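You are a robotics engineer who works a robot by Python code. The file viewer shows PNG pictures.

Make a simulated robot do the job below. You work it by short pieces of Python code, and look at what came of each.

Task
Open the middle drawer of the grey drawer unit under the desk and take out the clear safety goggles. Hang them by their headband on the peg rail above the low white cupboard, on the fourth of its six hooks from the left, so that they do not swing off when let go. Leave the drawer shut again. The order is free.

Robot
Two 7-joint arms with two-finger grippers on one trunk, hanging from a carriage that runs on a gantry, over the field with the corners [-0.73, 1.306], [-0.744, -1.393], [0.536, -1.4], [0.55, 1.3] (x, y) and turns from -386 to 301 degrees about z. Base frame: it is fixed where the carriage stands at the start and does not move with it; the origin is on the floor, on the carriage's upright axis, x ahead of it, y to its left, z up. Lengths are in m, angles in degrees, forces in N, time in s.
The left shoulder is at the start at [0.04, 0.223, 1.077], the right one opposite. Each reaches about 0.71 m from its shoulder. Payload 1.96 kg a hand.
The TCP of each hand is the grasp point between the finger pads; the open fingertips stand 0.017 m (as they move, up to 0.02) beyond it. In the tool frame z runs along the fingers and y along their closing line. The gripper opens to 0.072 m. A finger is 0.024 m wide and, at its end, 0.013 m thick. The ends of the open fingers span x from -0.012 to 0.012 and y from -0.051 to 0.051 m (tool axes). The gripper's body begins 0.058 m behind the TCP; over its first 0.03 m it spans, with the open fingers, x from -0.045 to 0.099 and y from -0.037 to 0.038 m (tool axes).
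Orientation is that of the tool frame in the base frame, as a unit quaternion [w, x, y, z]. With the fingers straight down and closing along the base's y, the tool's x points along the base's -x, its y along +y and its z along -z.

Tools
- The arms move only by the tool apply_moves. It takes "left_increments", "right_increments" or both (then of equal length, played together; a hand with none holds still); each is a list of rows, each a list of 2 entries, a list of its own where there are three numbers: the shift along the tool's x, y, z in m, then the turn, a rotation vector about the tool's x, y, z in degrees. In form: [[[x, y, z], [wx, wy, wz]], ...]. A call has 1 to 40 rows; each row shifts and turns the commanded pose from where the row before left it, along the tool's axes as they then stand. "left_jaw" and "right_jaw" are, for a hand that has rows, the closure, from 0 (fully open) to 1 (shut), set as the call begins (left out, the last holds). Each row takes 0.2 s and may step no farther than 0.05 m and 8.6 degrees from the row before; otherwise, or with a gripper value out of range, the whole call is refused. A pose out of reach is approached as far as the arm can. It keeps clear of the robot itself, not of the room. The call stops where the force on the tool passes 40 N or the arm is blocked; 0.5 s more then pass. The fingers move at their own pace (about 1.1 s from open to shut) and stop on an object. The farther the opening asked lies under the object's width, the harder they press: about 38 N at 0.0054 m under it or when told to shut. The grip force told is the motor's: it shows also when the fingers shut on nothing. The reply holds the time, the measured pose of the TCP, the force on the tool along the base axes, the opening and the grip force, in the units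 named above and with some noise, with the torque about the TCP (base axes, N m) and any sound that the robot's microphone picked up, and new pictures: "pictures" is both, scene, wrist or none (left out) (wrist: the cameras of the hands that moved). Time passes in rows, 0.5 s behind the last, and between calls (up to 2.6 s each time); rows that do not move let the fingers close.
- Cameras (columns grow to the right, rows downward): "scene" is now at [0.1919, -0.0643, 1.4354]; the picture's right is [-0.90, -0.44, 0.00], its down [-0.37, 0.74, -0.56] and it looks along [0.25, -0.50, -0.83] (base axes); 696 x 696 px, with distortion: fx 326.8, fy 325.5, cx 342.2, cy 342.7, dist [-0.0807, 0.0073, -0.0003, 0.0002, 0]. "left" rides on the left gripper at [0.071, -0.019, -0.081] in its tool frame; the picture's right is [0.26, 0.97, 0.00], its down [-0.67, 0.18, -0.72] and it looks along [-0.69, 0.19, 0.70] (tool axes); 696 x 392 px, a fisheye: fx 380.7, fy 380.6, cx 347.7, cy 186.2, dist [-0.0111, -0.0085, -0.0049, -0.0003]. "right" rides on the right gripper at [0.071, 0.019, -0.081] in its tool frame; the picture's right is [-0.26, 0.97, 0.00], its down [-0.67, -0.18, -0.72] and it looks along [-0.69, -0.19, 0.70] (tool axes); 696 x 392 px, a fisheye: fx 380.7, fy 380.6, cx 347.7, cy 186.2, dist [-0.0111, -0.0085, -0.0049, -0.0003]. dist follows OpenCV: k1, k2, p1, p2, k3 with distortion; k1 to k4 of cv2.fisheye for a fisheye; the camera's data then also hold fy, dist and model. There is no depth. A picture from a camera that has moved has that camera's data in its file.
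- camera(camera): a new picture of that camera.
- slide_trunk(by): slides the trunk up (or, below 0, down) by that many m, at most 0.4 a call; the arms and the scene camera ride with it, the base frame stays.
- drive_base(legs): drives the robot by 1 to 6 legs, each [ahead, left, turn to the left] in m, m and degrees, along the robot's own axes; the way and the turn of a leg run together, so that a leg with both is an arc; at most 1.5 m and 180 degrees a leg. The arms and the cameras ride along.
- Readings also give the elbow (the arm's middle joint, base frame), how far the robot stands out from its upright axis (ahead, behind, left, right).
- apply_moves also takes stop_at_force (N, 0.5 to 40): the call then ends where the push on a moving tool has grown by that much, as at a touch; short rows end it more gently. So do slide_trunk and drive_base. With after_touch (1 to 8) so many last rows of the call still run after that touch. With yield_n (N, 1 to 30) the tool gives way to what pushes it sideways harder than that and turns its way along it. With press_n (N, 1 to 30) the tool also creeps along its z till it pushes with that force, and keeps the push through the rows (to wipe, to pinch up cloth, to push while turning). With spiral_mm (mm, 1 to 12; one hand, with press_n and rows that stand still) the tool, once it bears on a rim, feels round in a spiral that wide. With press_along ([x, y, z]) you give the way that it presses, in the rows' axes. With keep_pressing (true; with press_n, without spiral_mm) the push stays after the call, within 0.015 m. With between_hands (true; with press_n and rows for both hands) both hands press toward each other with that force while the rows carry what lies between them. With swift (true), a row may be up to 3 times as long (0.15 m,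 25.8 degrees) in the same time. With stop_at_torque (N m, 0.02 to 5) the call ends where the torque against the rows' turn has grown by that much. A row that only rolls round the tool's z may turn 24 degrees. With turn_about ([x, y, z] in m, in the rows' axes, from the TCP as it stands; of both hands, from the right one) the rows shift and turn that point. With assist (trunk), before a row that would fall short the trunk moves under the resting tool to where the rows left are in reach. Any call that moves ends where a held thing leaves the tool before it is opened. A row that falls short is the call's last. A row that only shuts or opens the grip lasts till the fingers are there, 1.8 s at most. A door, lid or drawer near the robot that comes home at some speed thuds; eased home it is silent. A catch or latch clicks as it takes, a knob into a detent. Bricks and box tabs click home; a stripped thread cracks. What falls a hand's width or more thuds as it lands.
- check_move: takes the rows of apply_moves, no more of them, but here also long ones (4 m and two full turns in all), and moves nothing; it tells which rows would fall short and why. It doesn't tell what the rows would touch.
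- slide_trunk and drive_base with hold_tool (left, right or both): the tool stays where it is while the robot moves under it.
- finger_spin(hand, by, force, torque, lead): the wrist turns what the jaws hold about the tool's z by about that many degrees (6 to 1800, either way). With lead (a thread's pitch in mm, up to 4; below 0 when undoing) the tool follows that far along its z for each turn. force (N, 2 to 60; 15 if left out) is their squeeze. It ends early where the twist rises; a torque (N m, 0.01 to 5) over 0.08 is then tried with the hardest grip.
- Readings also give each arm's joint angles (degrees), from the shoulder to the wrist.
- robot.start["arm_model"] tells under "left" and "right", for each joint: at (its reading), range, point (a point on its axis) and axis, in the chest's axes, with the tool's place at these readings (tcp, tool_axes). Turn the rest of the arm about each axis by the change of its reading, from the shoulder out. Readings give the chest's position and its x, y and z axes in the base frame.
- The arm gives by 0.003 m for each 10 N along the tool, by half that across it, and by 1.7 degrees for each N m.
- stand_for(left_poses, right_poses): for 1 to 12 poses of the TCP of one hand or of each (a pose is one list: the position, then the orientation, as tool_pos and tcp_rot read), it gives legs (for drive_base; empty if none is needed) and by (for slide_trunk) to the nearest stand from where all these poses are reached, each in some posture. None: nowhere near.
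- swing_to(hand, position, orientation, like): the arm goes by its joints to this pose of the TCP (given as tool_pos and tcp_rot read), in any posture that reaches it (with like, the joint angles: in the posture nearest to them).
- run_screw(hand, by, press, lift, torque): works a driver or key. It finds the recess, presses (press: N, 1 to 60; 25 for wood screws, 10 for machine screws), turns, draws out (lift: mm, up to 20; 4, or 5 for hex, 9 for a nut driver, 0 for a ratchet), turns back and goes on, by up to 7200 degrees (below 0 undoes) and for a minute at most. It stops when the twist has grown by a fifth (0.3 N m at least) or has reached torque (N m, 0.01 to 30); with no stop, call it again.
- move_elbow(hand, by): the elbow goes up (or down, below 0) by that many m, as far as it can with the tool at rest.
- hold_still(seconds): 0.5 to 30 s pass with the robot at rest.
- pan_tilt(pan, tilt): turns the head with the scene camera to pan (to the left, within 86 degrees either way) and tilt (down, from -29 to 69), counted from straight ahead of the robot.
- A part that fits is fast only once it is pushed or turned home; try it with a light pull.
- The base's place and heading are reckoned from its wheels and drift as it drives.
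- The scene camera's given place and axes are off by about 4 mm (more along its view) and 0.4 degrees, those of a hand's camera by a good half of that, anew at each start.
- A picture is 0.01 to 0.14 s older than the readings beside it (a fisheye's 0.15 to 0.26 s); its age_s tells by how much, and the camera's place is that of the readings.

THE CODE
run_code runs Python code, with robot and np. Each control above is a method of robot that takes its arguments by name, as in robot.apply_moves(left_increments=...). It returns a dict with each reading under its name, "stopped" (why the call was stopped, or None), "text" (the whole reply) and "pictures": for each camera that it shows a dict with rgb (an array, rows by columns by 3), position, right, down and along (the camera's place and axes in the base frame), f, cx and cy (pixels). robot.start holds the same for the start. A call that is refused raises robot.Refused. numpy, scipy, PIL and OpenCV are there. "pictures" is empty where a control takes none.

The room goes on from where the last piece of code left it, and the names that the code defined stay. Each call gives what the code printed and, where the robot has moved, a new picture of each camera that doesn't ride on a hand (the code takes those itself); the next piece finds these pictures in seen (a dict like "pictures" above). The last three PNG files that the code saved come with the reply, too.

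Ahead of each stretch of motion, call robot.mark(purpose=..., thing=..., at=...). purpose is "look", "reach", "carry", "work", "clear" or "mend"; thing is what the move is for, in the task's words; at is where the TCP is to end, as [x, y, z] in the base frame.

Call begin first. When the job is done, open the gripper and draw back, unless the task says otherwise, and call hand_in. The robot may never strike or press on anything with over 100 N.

Request:
begin()

```text
The code runs in /workdir/runs/start0.
clock: 0.0
left_tool_pos: [0.3109, -0.0169, 0.6034]
left_tcp_rot: [0.0, 0.0, 1.0, 0.0]
left_contact_force: [0.2, 0.0, -1.3]
left_wrist_torque: [-0.03, 0.0, 0.04]
left_gripper_width: 0.0721
left_finger_force: 0.0
left_joint angles: [76.8, -21.1, 33.8, 64.7, 38.0, -7.7, 6.0]
left_elbow: [0.2654, 0.1147, 0.9977]
right_tool_pos: [0.3298, -0.4122, 0.5962]
right_tcp_rot: [0.0, 0.001, 1.0, 0.0]
right_contact_force: [0.3, 0.0, -0.5]
right_wrist_torque: [0.01, 0.01, 0.01]
right_gripper_width: 0.072
right_finger_force: 0.0
right_joint angles: [84.9, 29.7, -3.2, 72.8, -5.9, -12.6, -28.0]
right_elbow: [0.2619, -0.3513, 1.0285]
trunk travel left (down, up): [-0.4, 0.44]
robot x, y, heading: [-0.0011, -0.0003, -0.1]
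stands out: [0.375, 0.094, 0.289, 0.464]
chest position: [-0.0005, -0.0011, 1.077]
chest axes: [[1.0, 0.0, 0.0], [0.0, 1.0, 0.0], [0.0, 0.0, 1.0]]
head pan, tilt: [-63.6, 56.0]
at 0 s; pictures: scene
```

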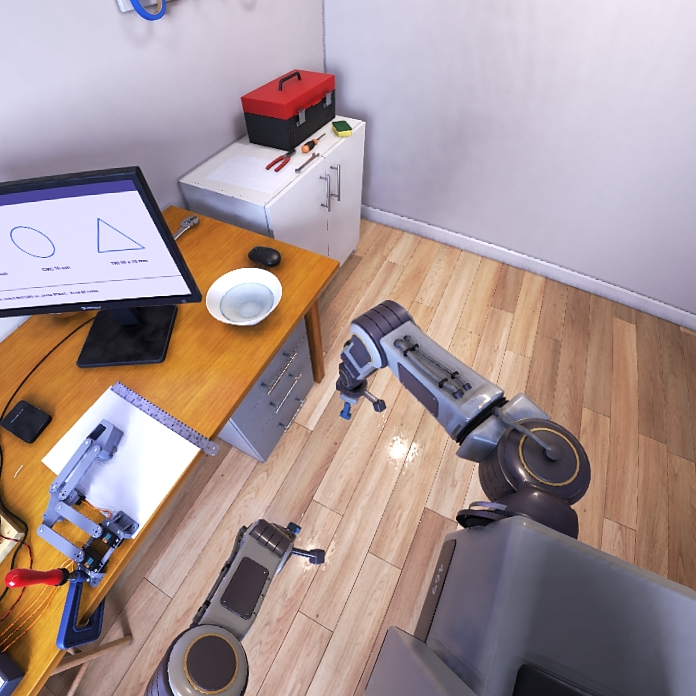

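```python
import json
for k,v in robot.start.items():
    if k=='pictures':
        for c,p in v.items():
            print(c,{kk:(vv if kk!='rgb' else vv.shape) for kk,vv in p.items()})
    else: print(k, v)
from PIL import Image
for c in ['left','right']:
    r=robot.camera(camera=c)
    p=r['pictures'][c]
    print(c,{kk:(vv if kk!='rgb' else vv.shape) for kk,vv in p.items()})
    Image.fromarray(p['rgb']).save(f'{c}.png')
p=robot.start['pictures']['scene']
Image.fromarray(p['rgb']).crop((200,280,360,480)).resize((960,1200),Image.BICUBIC).save('c.png')
```

```text
stopped None
text clock: 0.0
left_tool_pos: [0.3109, -0.0169, 0.6034]
left_tcp_rot: [0.0, 0.0, 1.0, 0.0]
left_contact_force: [0.2, 0.0, -1.3]
left_wrist_torque: [-0.03, 0.0, 0.04]
left_gripper_width: 0.0721
left_finger_force: 0.0
left_joint angles: [76.8, -21.1, 33.8, 64.7, 38.0, -7.7, 6.0]
left_elbow: [0.2654, 0.1147, 0.9977]
right_tool_pos: [0.3298, -0.4122, 0.5962]
right_tcp_rot: [0.0, 0.001, 1.0, 0.0]
right_contact_force: [0.3, 0.0, -0.5]
right_wrist_torque: [0.01, 0.01, 0.01]
right_gripper_width: 0.072
right_finger_force: 0.0
right_joint angles: [84.9, 29.7, -3.2, 72.8, -5.9, -12.6, -28.0]
right_elbow: [0.2619, -0.3513, 1.0285]
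trunk travel left (down, up): [-0.4, 0.44]
robot x, y, heading: [-0.0011, -0.0003, -0.1]
stands out: [0.375, 0.094, 0.289, 0.464]
chest position: [-0.0005, -0.0011, 1.077]
chest axes: [[1.0, 0.0, 0.0], [0.0, 1.0, 0.0], [0.0, 0.0, 1.0]]
head pan, tilt: [-63.6, 56.0]
clock 0.0
left_tool_pos [0.3109, -0.0169, 0.6034]
left_tcp_rot [0.0, 0.0, 1.0, 0.0]
left_contact_force [0.2, 0.0, -1.3]
left_wrist_torque [-0.03, 0.0, 0.04]
left_gripper_width 0.0721
left_finger_force 0.0
left_joint angles [76.8, -21.1, 33.8, 64.7, 38.0, -7.7, 6.0]
left_elbow [0.2654, 0.1147, 0.9977]
right_tool_pos [0.3298, -0.4122, 0.5962]
right_tcp_rot [0.0, 0.001, 1.0, 0.0]
right_contact_force [0.3, 0.0, -0.5]
right_wrist_torque [0.01, 0.01, 0.01]
right_gripper_width 0.072
right_finger_force 0.0
right_joint angles [84.9, 29.7, -3.2, 72.8, -5.9, -12.6, -28.0]
right_elbow [0.2619, -0.3513, 1.0285]
trunk travel left (down, up) [-0.4, 0.44]
robot x, y, heading [-0.0011, -0.0003, -0.1]
stands out [0.375, 0.094, 0.289, 0.464]
chest position [-0.0005, -0.0011, 1.077]
chest axes [[1.0, 0.0, 0.0], [0.0, 1.0, 0.0], [0.0, 0.0, 1.0]]
head pan, tilt [-63.6, 56.0]
scene {'position': array([ 0.1919, -0.0643,  1.4354]), 'right': array([-0.8958, -0.4445,  0.    ]), 'down': array([-0.3684,  0.7423, -0.5598]), 'along': array([ 0.2488, -0.5014, -0.8286]), 'f': 326.8, 'cx': 342.2, 'cy': 342.7, 'fy': 325.5, 'dist': array([-0.0807,  0.0073, -0.0003,  0.0002,  0.    ]), 'model': 'radial', 'age_s': 0.027, 'rgb': (696, 696, 3)}
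right {'position': array([ 0.2576, -0.3946,  0.6789]), 'right': array([2.627e-01, 9.649e-01, 7.000e-04]), 'down': array([ 0.6738, -0.184 ,  0.7156]), 'along': array([ 0.6906, -0.1875, -0.6985]), 'f': 380.7, 'cx': 347.7, 'cy': 186.2, 'fy': 380.6, 'dist': array([-0.0111, -0.0085, -0.0049, -0.0003]), 'model': 'fisheye', 'age_s': 0.175, 'rgb': (392, 696, 3)}
left {'position': array([ 0.2388, -0.0381,  0.6839]), 'right': array([-2.626e-01,  9.649e-01,  5.000e-04]), 'down': array([0.6754, 0.1834, 0.7142]), 'along': array([ 0.6891,  0.1879, -0.6999]), 'f': 380.7, 'cx': 347.7, 'cy': 186.2, 'fy': 380.6, 'dist': array([-0.0111, -0.0085, -0.0049, -0.0003]), 'model': 'fisheye', 'age_s': 0.204, 'rgb': (392, 696, 3)}
arm_model {'left': {'at': [76.83, -21.14, 33.81, 64.65, 37.99, -7.73, 6.01], 'range': [[-66.0, 170.0], [-23.0, 147.0], [-147.0, 147.0], [2.0, 144.0], [-84.0, 84.0], [-115.0, 115.0], [-172.0, 172.0]], 'point': [[0.04, 0.1579, 0.0], [0.04, 0.2227, 0.0], [0.111, 0.1945, -0.0166], [0.266, 0.1143, -0.0766], [0.3017, -0.0158, -0.2321], [0.311, -0.0168, -0.3009], [0.311, -0.0168, -0.3559]], 'axis': [[0.0, -1.0, 0.0], [0.2279, 0.0, 0.9737], [-0.9081, 0.3607, 0.2125], [0.165, 0.7749, -0.6101], [0.9854, -0.1038, 0.1346], [-0.1048, -0.9945, 0.0002], [-0.0001, 0.0002, 1.0]], 'slides': [False, False, False, False, False, False, False], 'tcp': [0.311, -0.0168, -0.4739], 'tool_axes': [[-1.0, 0.0001, -0.0001], [0.0001, 1.0, -0.0002], [0.0001, -0.0002, -1.0]]}, 'right': {'at': [84.86, 29.69, -3.25, 72.83, -5.93, -12.62, -28.03], 'range': [[-66.0, 170.0], [-23.0, 147.0], [-147.0, 147.0], [2.0, 144.0], [-84.0, 84.0], [-115.0, 115.0], [-172.0, 172.0]], 'point': [[0.04, -0.1579, 0.0], [0.04, -0.2227, 0.0], [0.1076, -0.2614, -0.0061], [0.2622, -0.3531, -0.0478], [0.3153, -0.4053, -0.2398], [0.3287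, -0.4124, -0.3075], [0.3287, -0.4124, -0.3625]], 'axis': [[0.0, -1.0, 0.0], [-0.0896, 0.0, -0.996], [0.8652, -0.4953, -0.0779], [0.4874, 0.8673, -0.1008], [-0.8613, 0.4586, -0.2184], [-0.47, -0.8827, 0.0], [0.0, 0.0, -1.0]], 'slides': [False, False, False, False, False, False, False], 'tcp': [0.3287, -0.4124, -0.4805], 'tool_axes': [[-1.0, 0.0, 0.0], [0.0, 1.0, 0.0], [0.0, 0.0, -1.0]]}}
left {'position': array([ 0.2388, -0.0381,  0.6839]), 'right': array([-2.626e-01,  9.649e-01,  5.000e-04]), 'down': array([0.6754, 0.1834, 0.7142]), 'along': array([ 0.6891,  0.1879, -0.6999]), 'f': 380.7, 'cx': 347.7, 'cy': 186.2, 'fy': 380.6, 'dist': array([-0.0111, -0.0085, -0.0049, -0.0003]), 'model': 'fisheye', 'age_s': 0.204, 'rgb': (392, 696, 3)}
right {'position': array([ 0.2576, -0.3946,  0.6789]), 'right': array([2.627e-01, 9.649e-01, 7.000e-04]), 'down': array([ 0.6738, -0.184 ,  0.7156]), 'along': array([ 0.6906, -0.1875, -0.6985]), 'f': 380.7, 'cx': 347.7, 'cy': 186.2, 'fy': 380.6, 'dist': array([-0.0111, -0.0085, -0.0049, -0.0003]), 'model': 'fisheye', 'age_s': 0.175, 'rgb': (392, 696, 3)}
at 0 s; pictures: left.png, right.png, c.png
```

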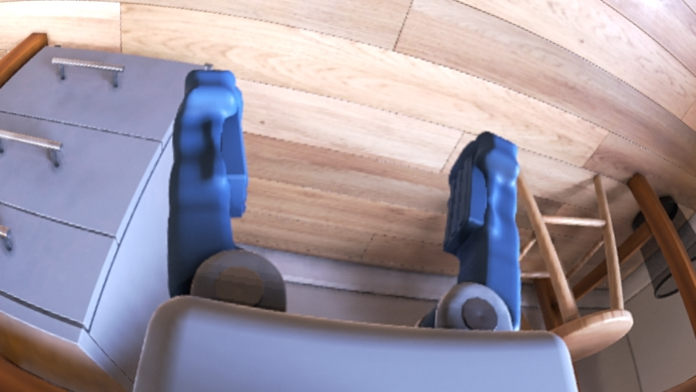

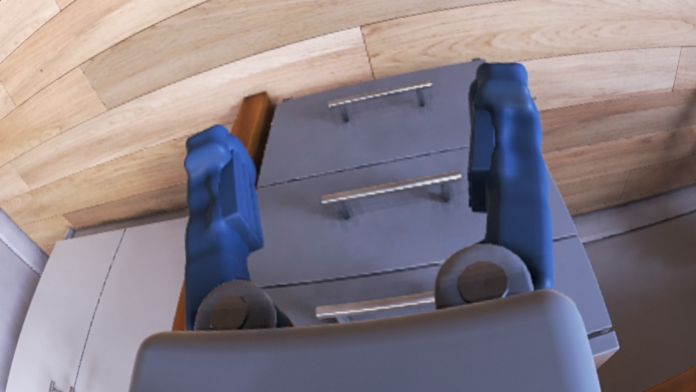

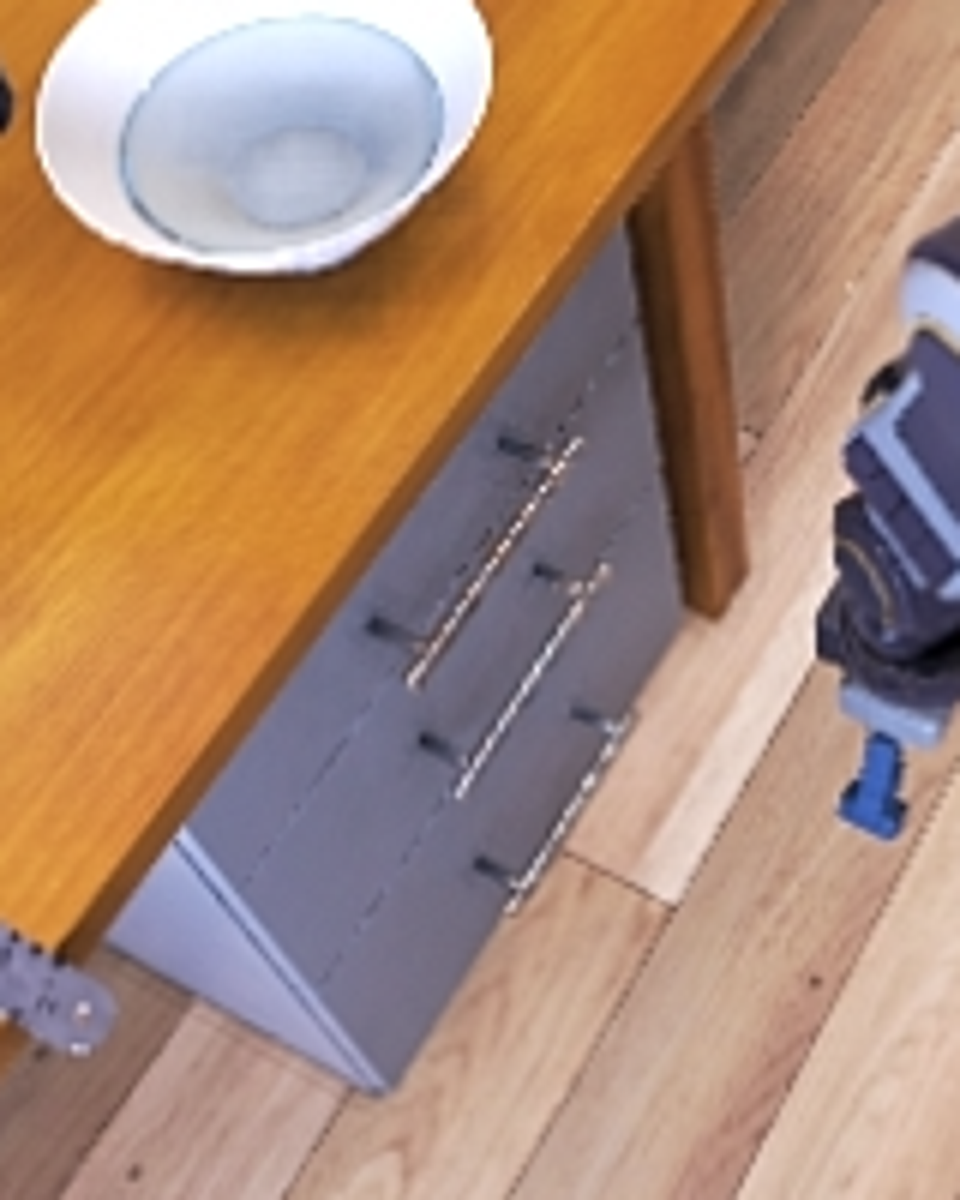

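```python
import cv2
from scipy.spatial.transform import Rotation as Rot
np.set_printoptions(precision=4,suppress=True)
def Kof(p): return np.array([[p['f'],0,p['cx']],[0,p.get('fy',p['f']),p['cy']],[0,0,1.]])
def Rof(p): return np.array([p['right'],p['down'],p['along']]).T
def ray(p,uv):
    uv=np.array(uv,float).reshape(1,1,2)
    if p['model']=='fisheye': n=cv2.fisheye.undistortPoints(uv,Kof(p),np.array(p['dist'],float))
    else: n=cv2.undistortPointsIter(uv,Kof(p),np.array(p['dist'],float),None,None,(3,100,1e-9))
    d=Rof(p)@np.array([*n.ravel(),1.]); return np.array(p['position']),d/np.linalg.norm(d)
def proj(p,X):
    X=np.atleast_2d(np.array(X,float)); c=(X-p['position'])@Rof(p)
    if p['model']=='fisheye':
        r=np.hypot(c[:,0],c[:,1])+1e-12; th=np.arctan2(r,c[:,2]); k=p['dist']
        td=th*(1+k[0]*th**2+k[1]*th**4+k[2]*th**6+k[3]*th**8)
        return np.c_[p['f']*td*c[:,0]/r+p['cx'],p['fy']*td*c[:,1]/r+p['cy']]
    uv,_=cv2.projectPoints(c.reshape(-1,1,3),np.zeros(3),np.zeros(3),Kof(p),np.array(p['dist'],float)); return uv.reshape(-1,2)
def tri(*obs):
    A=np.zeros((3,3));b=np.zeros(3);rs=[]
    for p,uv in obs:
        o,d=ray(p,uv);M=np.eye(3)-np.outer(d,d);A+=M;b+=M@o;rs.append((o,M))
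    X=np.linalg.solve(A,b);return X,[round(float(np.linalg.norm(M@(X-o))),4) for o,M in rs]
def onpl(p,uv,ax,val):
    o,d=ray(p,uv);return o+d*(val-o[ax])/d[ax]
def crop(p,box,s,name,grid=True):
    from PIL import ImageDraw
    im=Image.fromarray(p['rgb']).crop(box).resize((int((box[2]-box[0])*s),int((box[3]-box[1])*s)),Image.BICUBIC)
    if grid:
        d=ImageDraw.Draw(im);st=10 if s>=6 else (20 if s>=3 else 50)
        for x in range(-(-box[0]//st)*st,box[2],st):
            X=(x-box[0]+.5)*s;d.line([(X,0),(X,8)],fill=(255,0,0));d.text((X+2,8),str(x),fill=(255,0,0))
        for y in range(-(-box[1]//st)*st,box[3],st):
            Y=(y-box[1]+.5)*s;d.line([(0,Y),(8,Y)],fill=(255,0,0));d.text((10,Y-5),str(y),fill=(255,0,0))
    im.save(name)
S0=robot.start['pictures']['scene'];R0=robot.camera(camera='right')['pictures']['right'];L0=robot.camera(camera='left')['pictures']['left']
cc=lambda x,y:(200+x/6-.5,280+y/6-.5)
print('mid -y',tri((S0,cc(607,567)),(R0,(322,200))))
print('mid +y',tri((S0,cc(458,797)),(R0,(461,176))))
print('bot -y',tri((S0,cc(632,715)),(R0,(328,105))))
print('bot +y',tri((S0,cc(510,913)),(R0,(432,85)),(L0,(123,69))))
print('top -y',tri((S0,cc(580,440)),(R0,(317,313))))
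print('mid +y L',tri((S0,cc(458,797)),(L0,(61,146))))
print('post mid -y',tri((S0,cc(540,571)),(R0,(345,215))))
print('post mid +y',tri((S0,cc(428,742)),(R0,(444,197))))
print('unit corner floor',onpl(S0,cc(388,1092),2,0.0))
print('leg',onpl(S0,cc(715,618),2,0.0))
for uv in [(339,263),(171,206),(215,437),(30,696)]: print('desk',onpl(S0,uv,2,0.74))
for uv in [(357,247),(340,266),(362,216),(695,330)]: print('floor',onpl(S0,uv,2,0))
for uv in [(365,122),(266,205),(179,180)]: print('cup top',[onpl(S0,uv,2,z) for z in(0.6,0.7,0.8)])
```

```text
mid -y (array([ 0.5919, -0.5196,  0.3569]), [0.0007, 0.0007])
mid +y (array([ 0.589 , -0.3457,  0.364 ]), [0.0015, 0.0015])
bot -y (array([ 0.5999, -0.5215,  0.1268]), [0.0014, 0.0014])
bot +y (array([ 0.5887, -0.3463,  0.1525]), [0.0038, 0.0024, 0.0036])
top -y (array([ 0.5879, -0.5165,  0.5143]), [0.0002, 0.0002])
mid +y L (array([ 0.5917, -0.351 ,  0.3549]), [0.0022, 0.0022])
post mid -y (array([ 0.6283, -0.4992,  0.3562]), [0.0003, 0.0003])
post mid +y (array([ 0.6259, -0.3686,  0.359 ]), [0.0011, 0.0011])
unit corner floor [ 0.6484 -0.228   0.    ]
leg [ 0.6212 -0.6697  0.    ]
desk [ 0.5424 -0.7484  0.74  ]
desk [ 1.2594 -0.7582  0.74  ]
desk [ 0.5386 -0.1381  0.74  ]
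desk [0.5487 0.38   0.74  ]
floor [ 0.8784 -1.6698  0.    ]
floor [ 0.8972 -1.4542  0.    ]
floor [ 0.9924 -2.003   0.    ]
floor [-1.254  -1.9673  0.    ]
cup top [array([ 1.0456, -2.0983,  0.6   ]), array([ 0.9434, -1.8548,  0.7   ]), array([ 0.8412, -1.6114,  0.8   ])]
cup top [array([ 1.0747, -1.0825,  0.6   ]), array([ 0.9691, -0.9607,  0.7   ]), array([ 0.8634, -0.8388,  0.8   ])]
cup top [array([ 1.6047, -1.0865,  0.6   ]), array([ 1.4356, -0.9641,  0.7   ]), array([ 1.2665, -0.8418,  0.8   ])]
at 0 s; pictures: none, as the robot has not moved
```

```python
robot.mark(purpose="look",thing="peg rail",at=[0.3298,-0.4122,0.5962])
r=robot.pan_tilt(pan=-48,tilt=22)
S1=r['pictures']['scene'];print(r['text'])
print({k:v for k,v in S1.items() if k!='rgb'})
```

```text
clock: 1.4
left_tool_pos: [0.3109, -0.0169, 0.6034]
left_tcp_rot: [0.0, 0.0, 1.0, 0.0]
left_contact_force: [-0.5, -0.4, 0.3]
left_wrist_torque: [0.01, -0.02, 0.01]
left_gripper_width: 0.0721
left_finger_force: 0.1
left_joint angles: [76.8, -21.1, 33.8, 64.7, 38.0, -7.7, 6.0]
left_elbow: [0.2654, 0.1147, 0.9977]
right_tool_pos: [0.3298, -0.4122, 0.5962]
right_tcp_rot: [0.0, 0.001, 1.0, 0.0]
right_contact_force: [0.3, -0.3, 0.9]
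right_wrist_torque: [-0.04, 0.0, -0.02]
right_gripper_width: 0.072
right_finger_force: 0.0
right_joint angles: [84.9, 29.7, -3.2, 72.8, -5.9, -12.6, -28.0]
right_elbow: [0.2619, -0.3513, 1.0285]
trunk travel left (down, up): [-0.4, 0.44]
robot x, y, heading: [-0.0011, -0.0003, -0.1]
stands out: [0.375, 0.094, 0.289, 0.464]
chest position: [-0.0005, -0.0011, 1.077]
chest axes: [[1.0, 0.0, 0.0], [0.0, 1.0, 0.0], [0.0, 0.0, 1.0]]
head pan, tilt: [-48.0, 22.1]
{'position': array([ 0.2229, -0.0698,  1.4859]), 'right': array([-0.743 , -0.6693,  0.    ]), 'down': array([-0.2514,  0.2791, -0.9268]), 'along': array([ 0.6203, -0.6886, -0.3756]), 'f': 326.8, 'cx': 342.2, 'cy': 342.7, 'fy': 325.5, 'dist': array([-0.0807,  0.0073, -0.0003,  0.0002,  0.    ]), 'model': 'radial', 'age_s': 0.025}
at 1 s; pictures: scene
```

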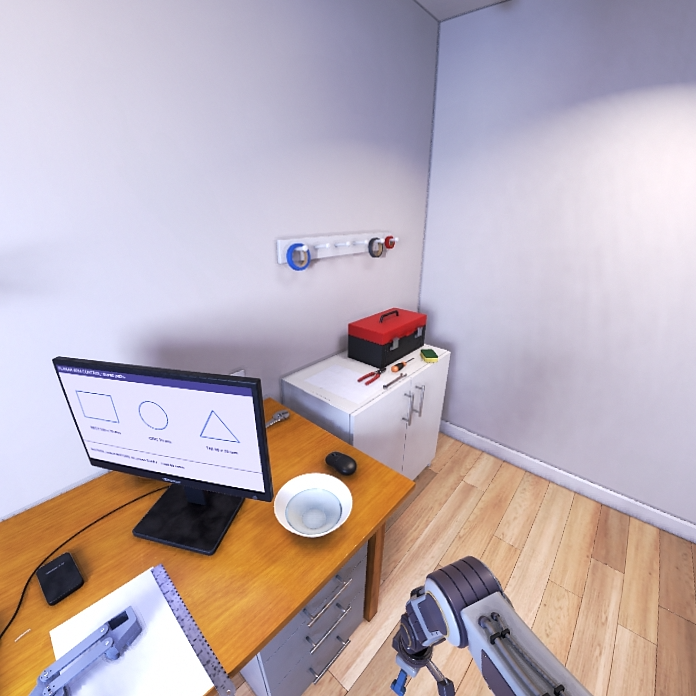

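```python
crop(S1,(265,215,415,290),8,'a.png')
crop(S0,(100,0,200,40),8,'b.png')
print('cup corners',tri((S0,(365,122)),(S1,(451,350))),tri((S0,(266,205)),(S1,(351,414))),tri((S0,(179,180)),(S1,(282,379))))
print('desk corner',tri((S0,(339,263)),(S1,(415,484))))
print('wall corner floor', onpl(S1,(695,570),2,0))
for x in (1.2,1.25,1.3):
  print(x,[onpl(S1,uv,0,x) for uv in [(276,239),(278,264),(392,232),(439,22)]])
```

```text
cup corners (array([ 0.9821, -1.9516,  0.6617]), [0.0021, 0.0021]) (array([ 0.8776, -0.8502,  0.788 ]), [0.0034, 0.0034]) (array([ 1.2427, -0.8201,  0.8149]), [0.0036, 0.0036])
desk corner (array([ 0.562 , -0.7857,  0.7016]), [0.0005, 0.0005])
wall corner floor [-0.463 -1.781  0.   ]
1.2 [array([ 1.2   , -0.804 ,  1.3978]), array([ 1.2   , -0.8056,  1.3093]), array([ 1.2   , -1.5342,  1.392 ]), array([ 1.2   , -1.8845,  2.4288])]
1.25 [array([ 1.25  , -0.8415,  1.3933]), array([ 1.25  , -0.8433,  1.3003]), array([ 1.25  , -1.6092,  1.3872]), array([ 1.25  , -1.9773,  2.477 ])]
1.3 [array([ 1.3   , -0.8791,  1.3888]), array([ 1.3   , -0.881 ,  1.2912]), array([ 1.3   , -1.6841,  1.3824]), array([ 1.3   , -2.0702,  2.5253])]
at 1 s; pictures: a.png, b.png
```

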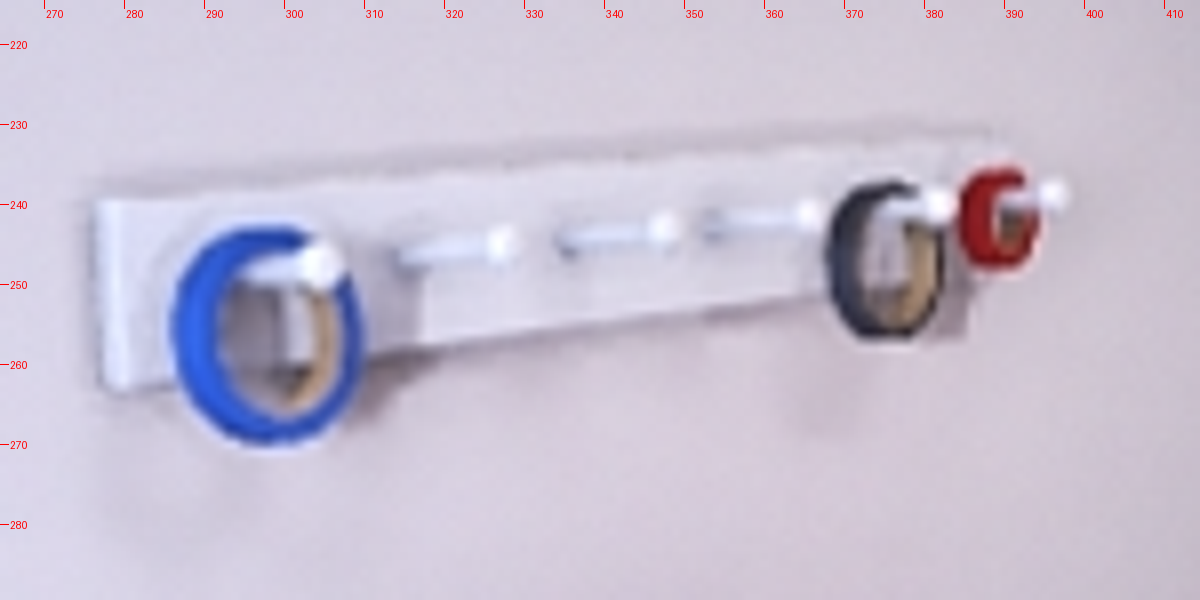

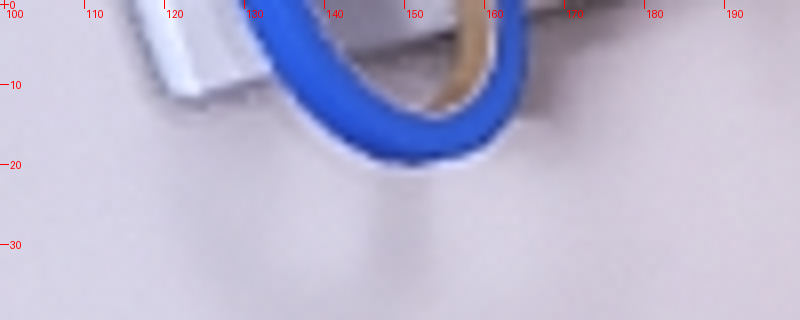

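```python
from scipy.optimize import least_squares
AM=robot.start['arm_model']
def fk(hand,q,full=False):
    m=AM[hand];R=np.eye(3);t=np.zeros(3);pts=[]
    for i in range(7):
        p=np.array(m['point'][i]);a=np.array(m['axis'][i]);a=a/np.linalg.norm(a)
        pts.append(R@p+t)
        Ri=Rot.from_rotvec(a*np.radians(q[i]-m['at'][i])).as_matrix()
        t=R@(p-Ri@p)+t;R=R@Ri
    P=R@np.array(m['tcp'])+t;RR=R@np.array(m['tool_axes']).T
    return (P,RR,np.array(pts)) if full else (P,RR)
def Rz(d): return Rot.from_euler('z',d,degrees=True).as_matrix()
def ik(hand,P,R,stand,q0=None,w=0.002):
    # stand=(x,y,heading,chest z)
    C=Rz(stand[2]);o=np.array([stand[0],stand[1],stand[3]])
    Pc=C.T@(np.array(P)-o);Rc=C.T@R
    rg=np.array(AM[hand]['range']);q0=np.array(AM[hand]['at'] if q0 is None else q0,float)
    q0=np.clip(q0,rg[:,0]+3.1,rg[:,1]-3.1)
    def f(q):
        p,r=fk(hand,q);return np.r_[(p-Pc)*10,Rot.from_matrix(r@Rc.T).as_rotvec()*2,w*np.radians(q-q0)]
    s=least_squares(f,q0,bounds=(rg[:,0]+3,rg[:,1]-3),x_scale=50)
    e=f(s.x);pts=fk(hand,s.x,True)[2]@C.T+o
    return s.x,np.linalg.norm(e[:3])/10,np.degrees(np.linalg.norm(e[3:6])/2),pts
def q2R(q): return Rot.from_quat([q[1],q[2],q[3],q[0]]).as_matrix()
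def R2q(R):
    q=Rot.from_matrix(R).as_quat();return [float(q[3]),float(q[0]),float(q[1]),float(q[2])]
def mkR(z,y):
    z=np.array(z,float);z/=np.linalg.norm(z);y=np.array(y,float);y=y-z*(y@z);y/=np.linalg.norm(y);return np.c_[np.cross(y,z),y,z]
def Rh(a,s):
    a=np.radians(a);return mkR([np.cos(a),0,-np.sin(a)],s*np.array([np.sin(a),0,np.cos(a)]))
for a in (0,20):
  for s in (1,-1):
    poses=[[x,-0.433,0.358]+R2q(Rh(a,s)) for x in (0.59,0.45,0.28)]
    r=robot.stand_for(right_poses=poses);print(a,s,r['text'] if isinstance(r,dict) else r)
Rd=q2R([0,0,1,0])
for st in [(0.0,-0.3,0,0.72),(0.05,-0.35,0,0.75),(0.08,-0.4,0,0.78),(0.1,-0.35,-15,0.8)]:
  print(st)
  for s in (1,-1):
    q=None
    for x in (0.59,0.45,0.28):
        q,e,ea,pts=ik('right',[x,-0.433,0.358],Rh(15,s),st,q);print(' ',s,x,q.round(0),round(e,3),round(ea,1),pts[3])
  q,e,ea,pts=ik('left',[0.47,-0.433,0.3],Rd,st);print('  L',q.round(0),round(e,3),round(ea,1),pts[3])
```

```text
0 1 legs: [[0.15, -0.075, 0.0]]
by: -0.4
0 -1 legs: [[0.15, -0.075, 0.0]]
by: -0.4
20 1 legs: [[0.075, -0.075, 0.0]]
by: -0.4
20 -1 legs: [[0.075, -0.075, 0.0]]
by: -0.4
(0.0, -0.3, 0, 0.72)
  1 0.59 [ 62.  12.  55.  48. -25.  44.  19.] 0.0 0.0 [ 0.2606 -0.5532  0.582 ]
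  1 0.45 [ 74.   8.  17.  86. -55.  81.  18.] 0.0 0.0 [ 0.2826 -0.5509  0.6249]
  1 0.28 [ 74.  -0.  17. 115.   0. 112.  73.] 0.011 4.2 [ 0.2832 -0.5131  0.6229]
  -1 0.59 [ 73. -20. -12.  47.  27.  42. -59.] 0.0 0.0 [ 0.2686 -0.4388  0.6232]
  -1 0.45 [ 80.  -7.  23.  86.  57.  80. -56.] 0.0 0.0 [ 0.2883 -0.4793  0.6484]
  -1 0.28 [  74.   -0.   17.  115.    0.  112. -107.] 0.011 4.2 [ 0.2832 -0.5131  0.6229]
  L [  46.  -20.  139.   32.   32.   60. -105.] 0.057 14.1 [ 0.2252 -0.1835  0.568 ]
(0.05, -0.35, 0, 0.75)
  1 0.59 [ 55.   6.  52.  49. -32.  52.  14.] 0.0 0.0 [ 0.2958 -0.5774  0.5879]
  1 0.45 [ 68.  -3.  15.  84. -48.  92.  27.] 0.0 0.0 [ 0.3211 -0.5507  0.6285]
  1 0.28 [ 62.  -6.  22. 105.   0. 112.  67.] 0.023 7.6 [ 0.3054 -0.537   0.6052]
  -1 0.59 [ 70. -20.   6.  49.  32.  52. -71.] 0.0 0.0 [ 0.3091 -0.481   0.6392]
  -1 0.45 [ 69.  -3.  36.  84.  45.  92. -81.] 0.0 0.0 [ 0.3231 -0.5422  0.6343]
  -1 0.28 [  62.   -6.   22.  105.    0.  112. -113.] 0.023 7.6 [ 0.3054 -0.537   0.6052]
  L [  41.  -20.  142.   31.   28.   66. -112.] 0.024 5.9 [ 0.2626 -0.2325  0.5832]
(0.08, -0.4, 0, 0.78)
  1 0.59 [ 48.  -6.  49.  34. -29.  53.  19.] 0.0 0.0 [ 0.2978 -0.5742  0.5937]
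  1 0.45 [ 57.  -9.  20.  72. -44.  92.  24.] 0.0 0.0 [ 0.3203 -0.5738  0.6183]
  1 0.28 [ 48. -13.  24.  88.  -0. 112.  63.] 0.022 5.8 [ 0.2901 -0.5522  0.5936]
  -1 0.59 [ 59. -20.  18.  36.  24.  56. -93.] 0.0 0.0 [ 0.313  -0.5257  0.6317]
  -1 0.45 [ 59. -10.  36.  74.  32.  93. -95.] 0.0 0.0 [ 0.3274 -0.5624  0.6317]
  -1 0.28 [  48.  -13.   24.   88.   -0.  112. -117.] 0.022 5.8 [ 0.2901 -0.5522  0.5936]
  L [ 62. -20.  59.  28.  53.  -3. -33.] 0.014 4.2 [ 0.3221 -0.2889  0.6559]
(0.1, -0.35, -15, 0.8)
  1 0.59 [ 44. -20.  24.  16. -12.  43.  47.] 0.006 0.9 [ 0.2516 -0.518   0.6096]
  1 0.45 [ 58. -16.  13.  69. -23.  84.  46.] 0.0 0.0 [ 0.2919 -0.5503  0.6466]
  1 0.28 [ 48. -20.   9.  88.   1. 112.  70.] 0.006 1.5 [ 0.2624 -0.5274  0.6171]
  -1 0.59 [  44.  -20.   24.   16.  -12.   43. -133.] 0.006 0.9 [ 0.2516 -0.518   0.6096]
  -1 0.45 [  58.  -16.   13.   69.  -23.   84. -134.] 0.0 0.0 [ 0.2919 -0.5503  0.6466]
  -1 0.28 [  48.  -20.    9.   88.    1.  112. -110.] 0.006 1.5 [ 0.2624 -0.5274  0.6171]
  L [ 62. -20.  37.  30.  44. -18.  -4.] 0.0 0.1 [ 0.3641 -0.2987  0.6697]
at 1 s; pictures: scene
```

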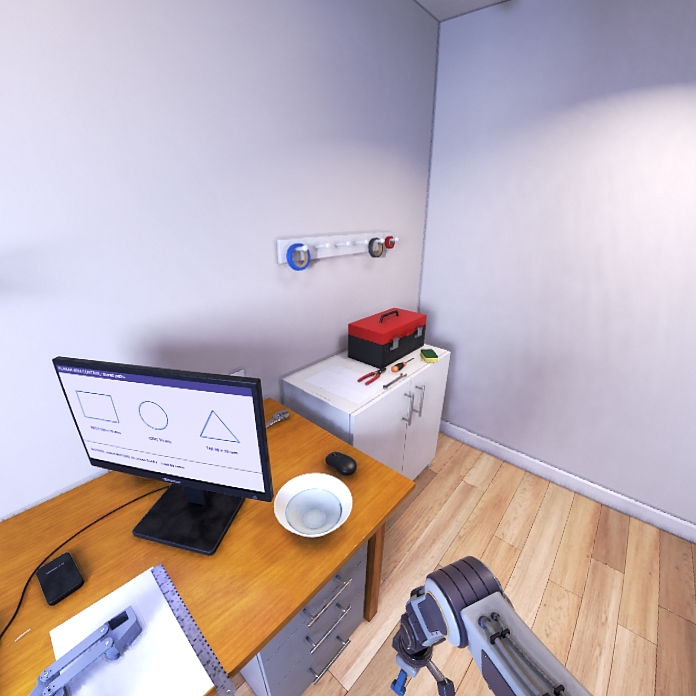

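```python
import itertools,time
t0=time.time()
res=[]
for bx,by,h,cz in itertools.product((0.03,0.08),(-0.3,-0.36,-0.42),(0,),(0.70,0.75)):
    st=(bx,by,h,cz);out=[]
    for s in (1,):
        q=None
        for x in (0.59,0.45,0.28):
            q,e,ea,pts=ik('left',[x,-0.433,0.358],Rh(25,s),st,q);out.append(round(e+ea/300,3))
    o2=[]
    for P in ([0.4,-0.33,0.3],[0.52,-0.33,0.3],[0.46,-0.433,0.3],[0.55,-0.433,0.3],[0.52,-0.55,0.3]):
        q,e,ea,pts=ik('right',P,mkR([0.2,0.05,-1],[0,1,0]),st);o2.append(round(e+ea/300,3))
    print(st,out,o2)
print(time.time()-t0)
```

```text
(0.03, -0.3, 0, 0.7) [np.float64(0.057), np.float64(0.0), np.float64(0.016)] [np.float64(0.0), np.float64(0.0), np.float64(0.0), np.float64(0.0), np.float64(0.0)]
(0.03, -0.3, 0, 0.75) [np.float64(0.083), np.float64(0.021), np.float64(0.034)] [np.float64(0.0), np.float64(0.007), np.float64(0.0), np.float64(0.0), np.float64(0.0)]
(0.03, -0.36, 0, 0.7) [np.float64(0.009), np.float64(0.0), np.float64(0.001)] [np.float64(0.0), np.float64(0.027), np.float64(0.0), np.float64(0.0), np.float64(0.0)]
(0.03, -0.36, 0, 0.75) [np.float64(0.038), np.float64(0.0), np.float64(0.0)] [np.float64(0.0), np.float64(0.046), np.float64(0.0), np.float64(0.01), np.float64(0.0)]
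(0.03, -0.42, 0, 0.7) [np.float64(0.0), np.float64(0.0), np.float64(0.014)] [np.float64(0.0), np.float64(0.045), np.float64(0.0), np.float64(0.019), np.float64(0.0)]
(0.03, -0.42, 0, 0.75) [np.float64(0.001), np.float64(0.0), np.float64(0.0)] [np.float64(0.0), np.float64(0.065), np.float64(0.0), np.float64(0.034), np.float64(0.0)]
(0.08, -0.3, 0, 0.7) [np.float64(0.029), np.float64(0.0), np.float64(0.03)] [np.float64(0.0), np.float64(0.0), np.float64(0.0), np.float64(0.0), np.float64(0.0)]
(0.08, -0.3, 0, 0.75) [np.float64(0.054), np.float64(0.015), np.float64(0.045)] [np.float64(0.0), np.float64(0.0), np.float64(0.0), np.float64(0.0), np.float64(0.0)]
(0.08, -0.36, 0, 0.7) [np.float64(0.0), np.float64(0.0), np.float64(0.035)] [np.float64(0.0), np.float64(0.0), np.float64(0.0), np.float64(0.0), np.float64(0.0)]
(0.08, -0.36, 0, 0.75) [np.float64(0.006), np.float64(0.0), np.float64(0.001)] [np.float64(0.0), np.float64(0.0), np.float64(0.0), np.float64(0.0), np.float64(0.0)]
(0.08, -0.42, 0, 0.7) [np.float64(0.0), np.float64(0.0), np.float64(0.049)] [np.float64(0.0), np.float64(0.014), np.float64(0.0), np.float64(0.0), np.float64(0.0)]
(0.08, -0.42, 0, 0.75) [np.float64(0.0), np.float64(0.0), np.float64(0.021)] [np.float64(0.0), np.float64(0.031), np.float64(0.0), np.float64(0.005), np.float64(0.0)]
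23.756608486175537
at 1 s; pictures: none, as the robot has not moved
```

```python
def show(r,keys=None):
    print('stopped:',r['stopped']);print(r['text'])
robot.mark(purpose="reach",thing="handle of the middle drawer",at=[0.59,-0.433,0.358])
r=robot.drive_base(legs=[[0.07,-0.39,0]]);S2=r['pictures']['scene'];print(r['stopped'],r['robot x, y, heading'])
r=robot.slide_trunk(by=-0.325);print(r['stopped'])
r=robot.pan_tilt(pan=-5,tilt=62);S3=r['pictures']['scene'];show(r);last=r
L3=robot.camera(camera='left')['pictures']['left']
Image.fromarray(S2['rgb']).save('a.png');Image.fromarray(L3['rgb']).save('b.png')
```

```text
None [0.0731, -0.3795, 0.6]
None
stopped: None
clock: 10.1
left_tool_pos: [0.382, -0.3931, 0.2776]
left_tcp_rot: [0.0, -0.006, 1.0, 0.0]
left_contact_force: [0.6, 0.6, 0.4]
left_wrist_torque: [0.02, -0.01, -0.01]
left_gripper_width: 0.0721
left_finger_force: 0.1
left_joint angles: [76.5, -21.3, 33.5, 64.3, 37.8, -7.8, 6.0]
left_elbow: [0.3347, -0.262, 0.6757]
right_tool_pos: [0.4041, -0.7887, 0.271]
right_tcp_rot: [0.0, -0.007, 1.0, 0.001]
right_contact_force: [0.4, 1.0, -0.8]
right_wrist_torque: [-0.02, 0.03, -0.01]
right_gripper_width: 0.072
right_finger_force: 0.1
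right_joint angles: [84.4, 29.7, -3.0, 72.4, -5.9, -12.6, -28.0]
right_elbow: [0.3365, -0.7288, 0.7064]
trunk travel left (down, up): [-0.075, 0.765]
robot x, y, heading: [0.074, -0.3822, 0.9]
stands out: [0.375, 0.094, 0.289, 0.464]
chest position: [0.0705, -0.3799, 0.7542]
chest axes: [[0.9999, 0.0133, 0.0], [-0.0133, 0.9999, 0.0], [0.0, 0.0, 1.0]]
head pan, tilt: [-5.0, 61.9]
at 10 s; pictures: scene, a.png, b.png
```

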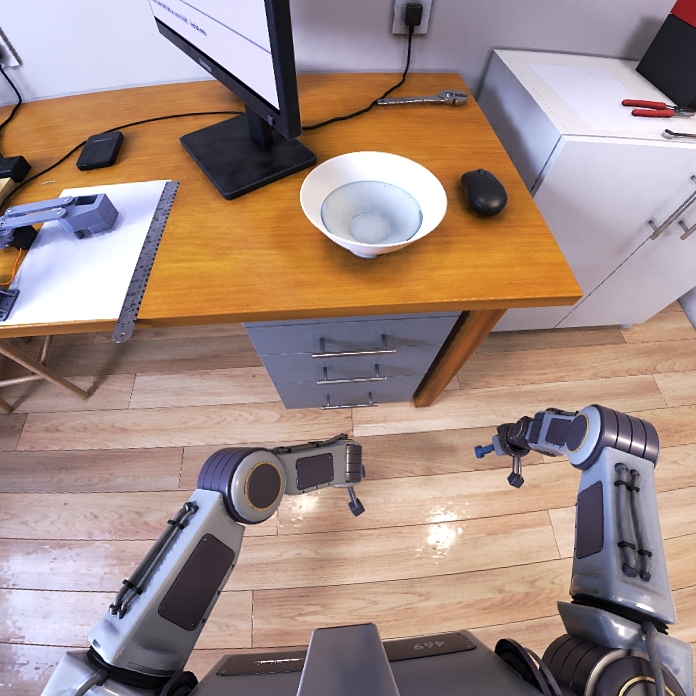

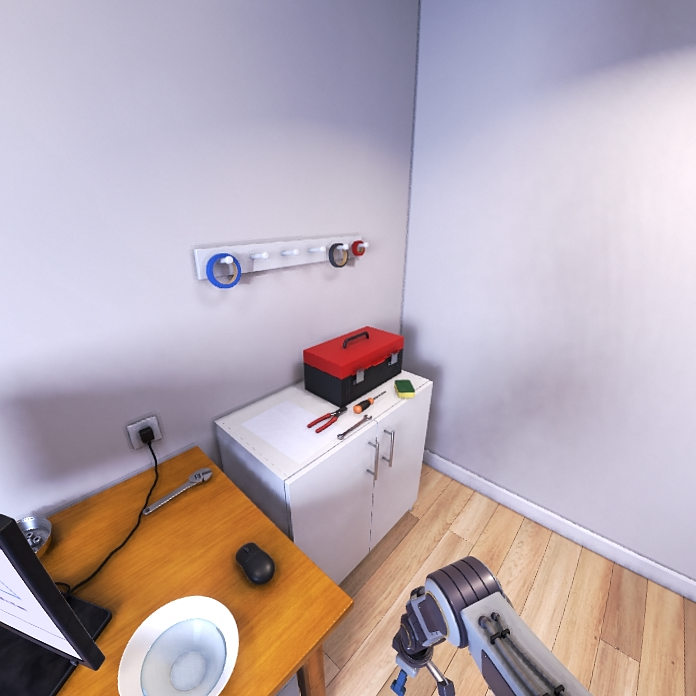

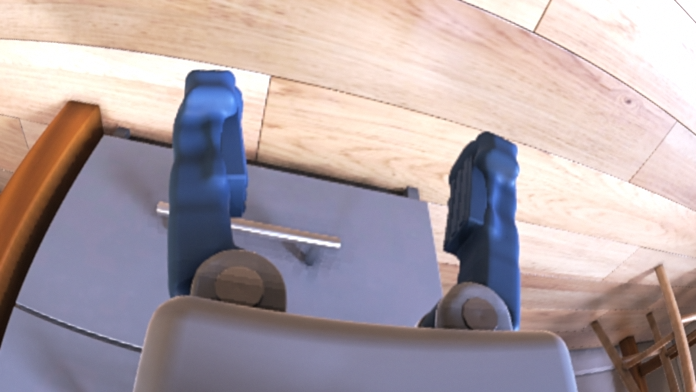

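```python
crop(S3,(290,310,420,420),8,'a.png')
for P in ([0.5919,-0.5196,0.3569],[0.590,-0.347,0.36],[0.5879,-0.5165,0.5143],[0.59,-0.3463,0.15],[0.59,-0.52,0.15]): print(proj(S3,P),proj(L3,P))
crop(S2,(185,225,385,305),6,'b.png')
```

```text
[[388.3544 376.4677]] [[ 90.7091 427.4422]]
[[318.3124 381.603 ]] [[330.7775 476.8403]]
[[396.7924 349.1347]] [[ 93.8574 590.6307]]
[[322.6348 406.9788]] [[336.2019 241.0856]]
[[379.9768 402.8311]] [[155.3542 205.6153]]
at 10 s; pictures: a.png, b.png
```

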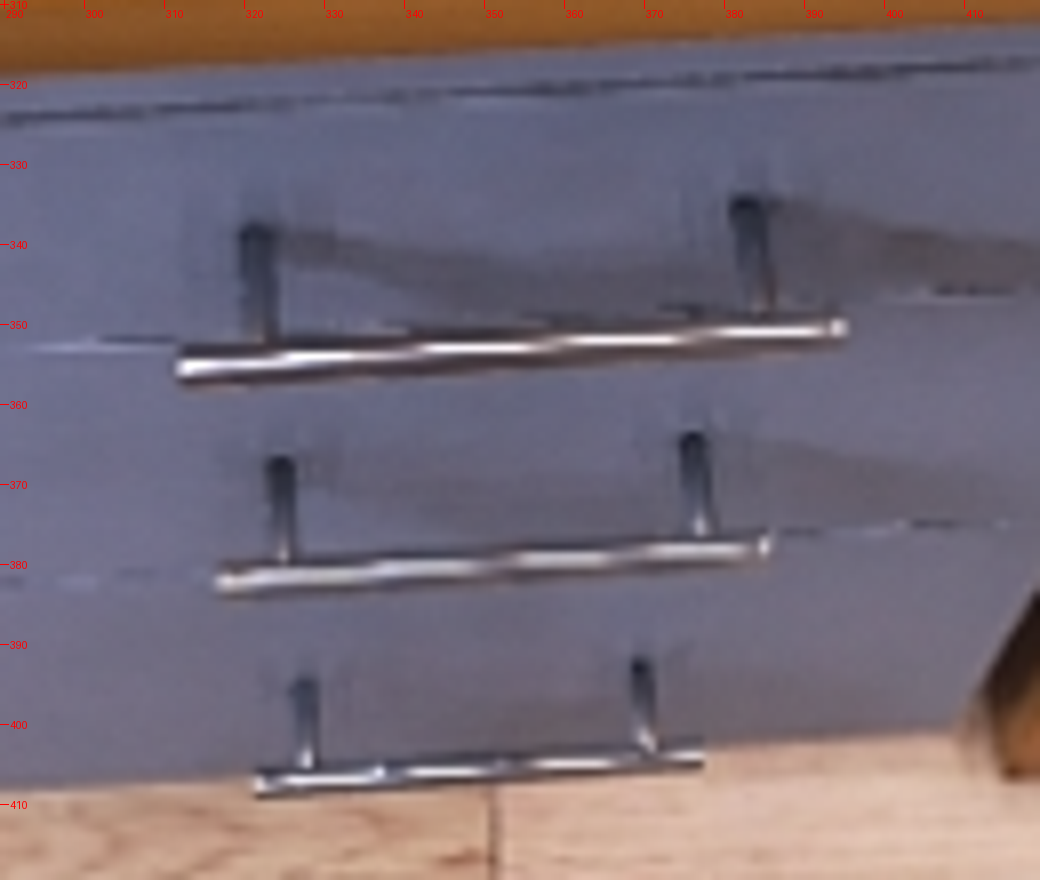

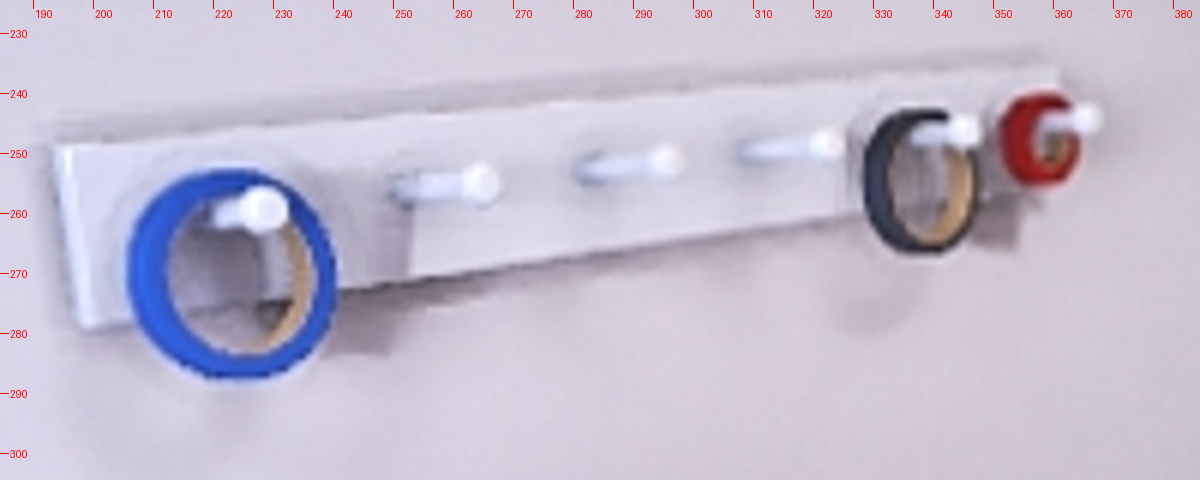

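```python
from scipy.spatial.transform import Slerp
from scipy.interpolate import CubicSpline, PchipInterpolator
print(tri((S3,(385.8,377.7)),(R0,(322,200)),(S0,cc(607,567))),tri((S3,(316.3,382.2)),(R0,(461,176)),(S0,cc(458,797))))
print('bottom',tri((S3,(321.3,407.6)),(L3,(341,243))),tri((S3,(377.5,404)),(L3,(157,207))))
for uv1,uv2 in [((304.5,247.5),(228.3,259.2)),((327,245),(264.5,255)),((347.3,243),(295.5,251.5)),((365.3,241.3),(322.3,248.5)),((381.7,240),(345,246.2)),((396,238.5),(365.5,244.2))]: print('peg',tri((S1,uv1),(S2,uv2)))
def pose(h,r=None):
    r=r or last;return np.array(r[h+'_tool_pos']),q2R(r[h+'_tcp_rot'])
def path(h,wps,vmax=0.035,wmax=7.0,n=None,start=None,ease=True):
    P0,R0_=start or pose(h)
    Ps=[P0]+[np.array(w[0],float) for w in wps];Rs=[R0_]
    for w in wps: Rs.append(Rs[-1] if w[1] is None else w[1])
    d=[max(np.linalg.norm(Ps[i+1]-Ps[i])/vmax,np.degrees(Rot.from_matrix(Rs[i].T@Rs[i+1]).magnitude())/wmax,1e-3) for i in range(len(wps))]
    T=np.r_[0,np.cumsum(d)];fp=PchipInterpolator(T,np.array(Ps));fr=Slerp(T,Rot.from_matrix(np.array(Rs)))
    if n is None: n=max(1,int(np.ceil(T[-1]))+(2 if ease else 0))
    w=np.ones(n)
    if ease and n>=5: w[0]=w[-1]=0.35;w[1]=w[-2]=0.75
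    elif ease and n>=3: w[0]=w[-1]=0.6
    ts=np.clip(np.cumsum(w)/w.sum()*T[-1],0,T[-1])
    rows=[];P,R=P0,R0_;poses=[]
    for t in ts:
        Pn=fp(t);Rn=fr(t).as_matrix()
        rows.append([(R.T@(Pn-P)).tolist(),np.degrees(Rot.from_matrix(R.T@Rn).as_rotvec()).tolist()]);P,R=Pn,Rn;poses.append((P,R))
    path.poses=poses
    return rows
def brief(r):
    global last
    last=r
    print('stopped:',r['stopped'],'t',r['clock'])
    for h in('left','right'):
        P,R=pose(h,r);print(h,P,'z',R[:,2],'y',R[:,1],'F',r[h+'_contact_force'],'w',r[h+'_gripper_width'],r[h+'_finger_force'],'q',r[h+'_joint angles'],'el',r[h+'_elbow'])
    print('base',r['robot x, y, heading'],'chest',r['chest position'])
    known=('clock','left_','right_','trunk travel','robot x','stands out','chest ','head pan')
    print([l for l in r['text'].split('\n') if not l.startswith(known)])
H=np.array([0.589,-0.430,0.359]);RH=Rh(25,1)
rows=path('left',[(H-0.05*RH[:,2],RH)])
print(len(rows),robot.check_move(left_increments=rows)['text'])
```

```text
(array([ 0.5878, -0.5155,  0.3623]), [0.0036, 0.002, 0.003]) (array([ 0.5873, -0.3445,  0.3659]), [0.0022, 0.0012, 0.0026])
bottom (array([ 0.5874, -0.3423,  0.1532]), [0.0, 0.0]) (array([ 0.5845, -0.5134,  0.1557]), [0.0022, 0.0022])
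peg (array([ 1.1831, -0.922 ,  1.3604]), [0.0004, 0.0004])
peg (array([ 1.1935, -1.0543,  1.359 ]), [0.0002, 0.0002])
peg (array([ 1.1963, -1.1838,  1.3585]), [0.0003, 0.0003])
peg (array([ 1.2001, -1.3156,  1.3579]), [0.0002, 0.0002])
peg (array([ 1.1831, -1.4226,  1.3593]), [0.0002, 0.0002])
peg (array([ 1.1871, -1.5548,  1.3588]), [0.0005, 0.0005])
18 every row is in reach
at 10 s; pictures: scene
```

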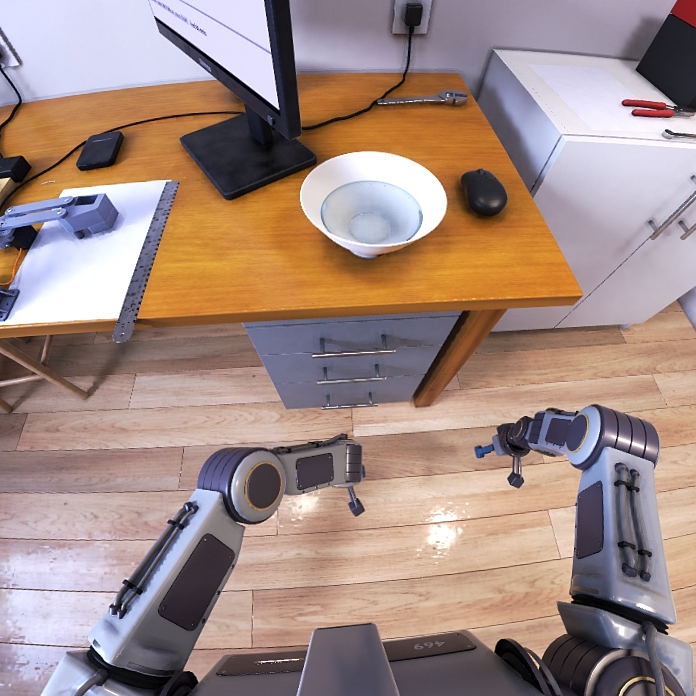

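```python
H=np.array([0.587,-0.429,0.362])
robot.mark(purpose="reach",thing="handle of the middle drawer",at=H.tolist())
rows=path('left',[(H-0.05*RH[:,2],RH)])
r=robot.apply_moves(left_increments=rows,left_jaw=0.5,pictures='both');brief(r)
L4=r['pictures']['left'];S4=r['pictures']['scene']
crop(L4,(0,0,696,392),2,'a.png')
print(proj(L4,[[0.587,-0.515,0.362],H,[0.587,-0.344,0.362]]))
```

```text
stopped: None t 14.3
left [ 0.5414 -0.4294  0.384 ] z [ 0.9058  0.0059 -0.4237] y [0.4237 0.0013 0.9058] F [-0.3, -0.9, 0.1] w 0.036 0.0 q [68.3, -17.2, 50.9, 56.4, 31.4, 64.1, -113.1] el [0.3277, -0.2514, 0.6428]
right [ 0.404  -0.7888  0.2708] z [-0.     0.002 -1.   ] y [-0.014   0.9999  0.002 ] F [0.0, 0.1, 0.5] w 0.072 0.0 q [84.5, 29.7, -3.1, 72.5, -5.9, -12.6, -28.0] el [0.3365, -0.7288, 0.7064]
base [0.074, -0.3822, 0.9] chest [0.0704, -0.3799, 0.7537]
["left joints allow a turn about the tool's z of: [70.0, -240.0]"]
[[ 305.9346  215.3667]
 [ 348.3073   76.2692]
 [ 419.9338 -134.8776]]
at 14 s; pictures: scene, a.png
```

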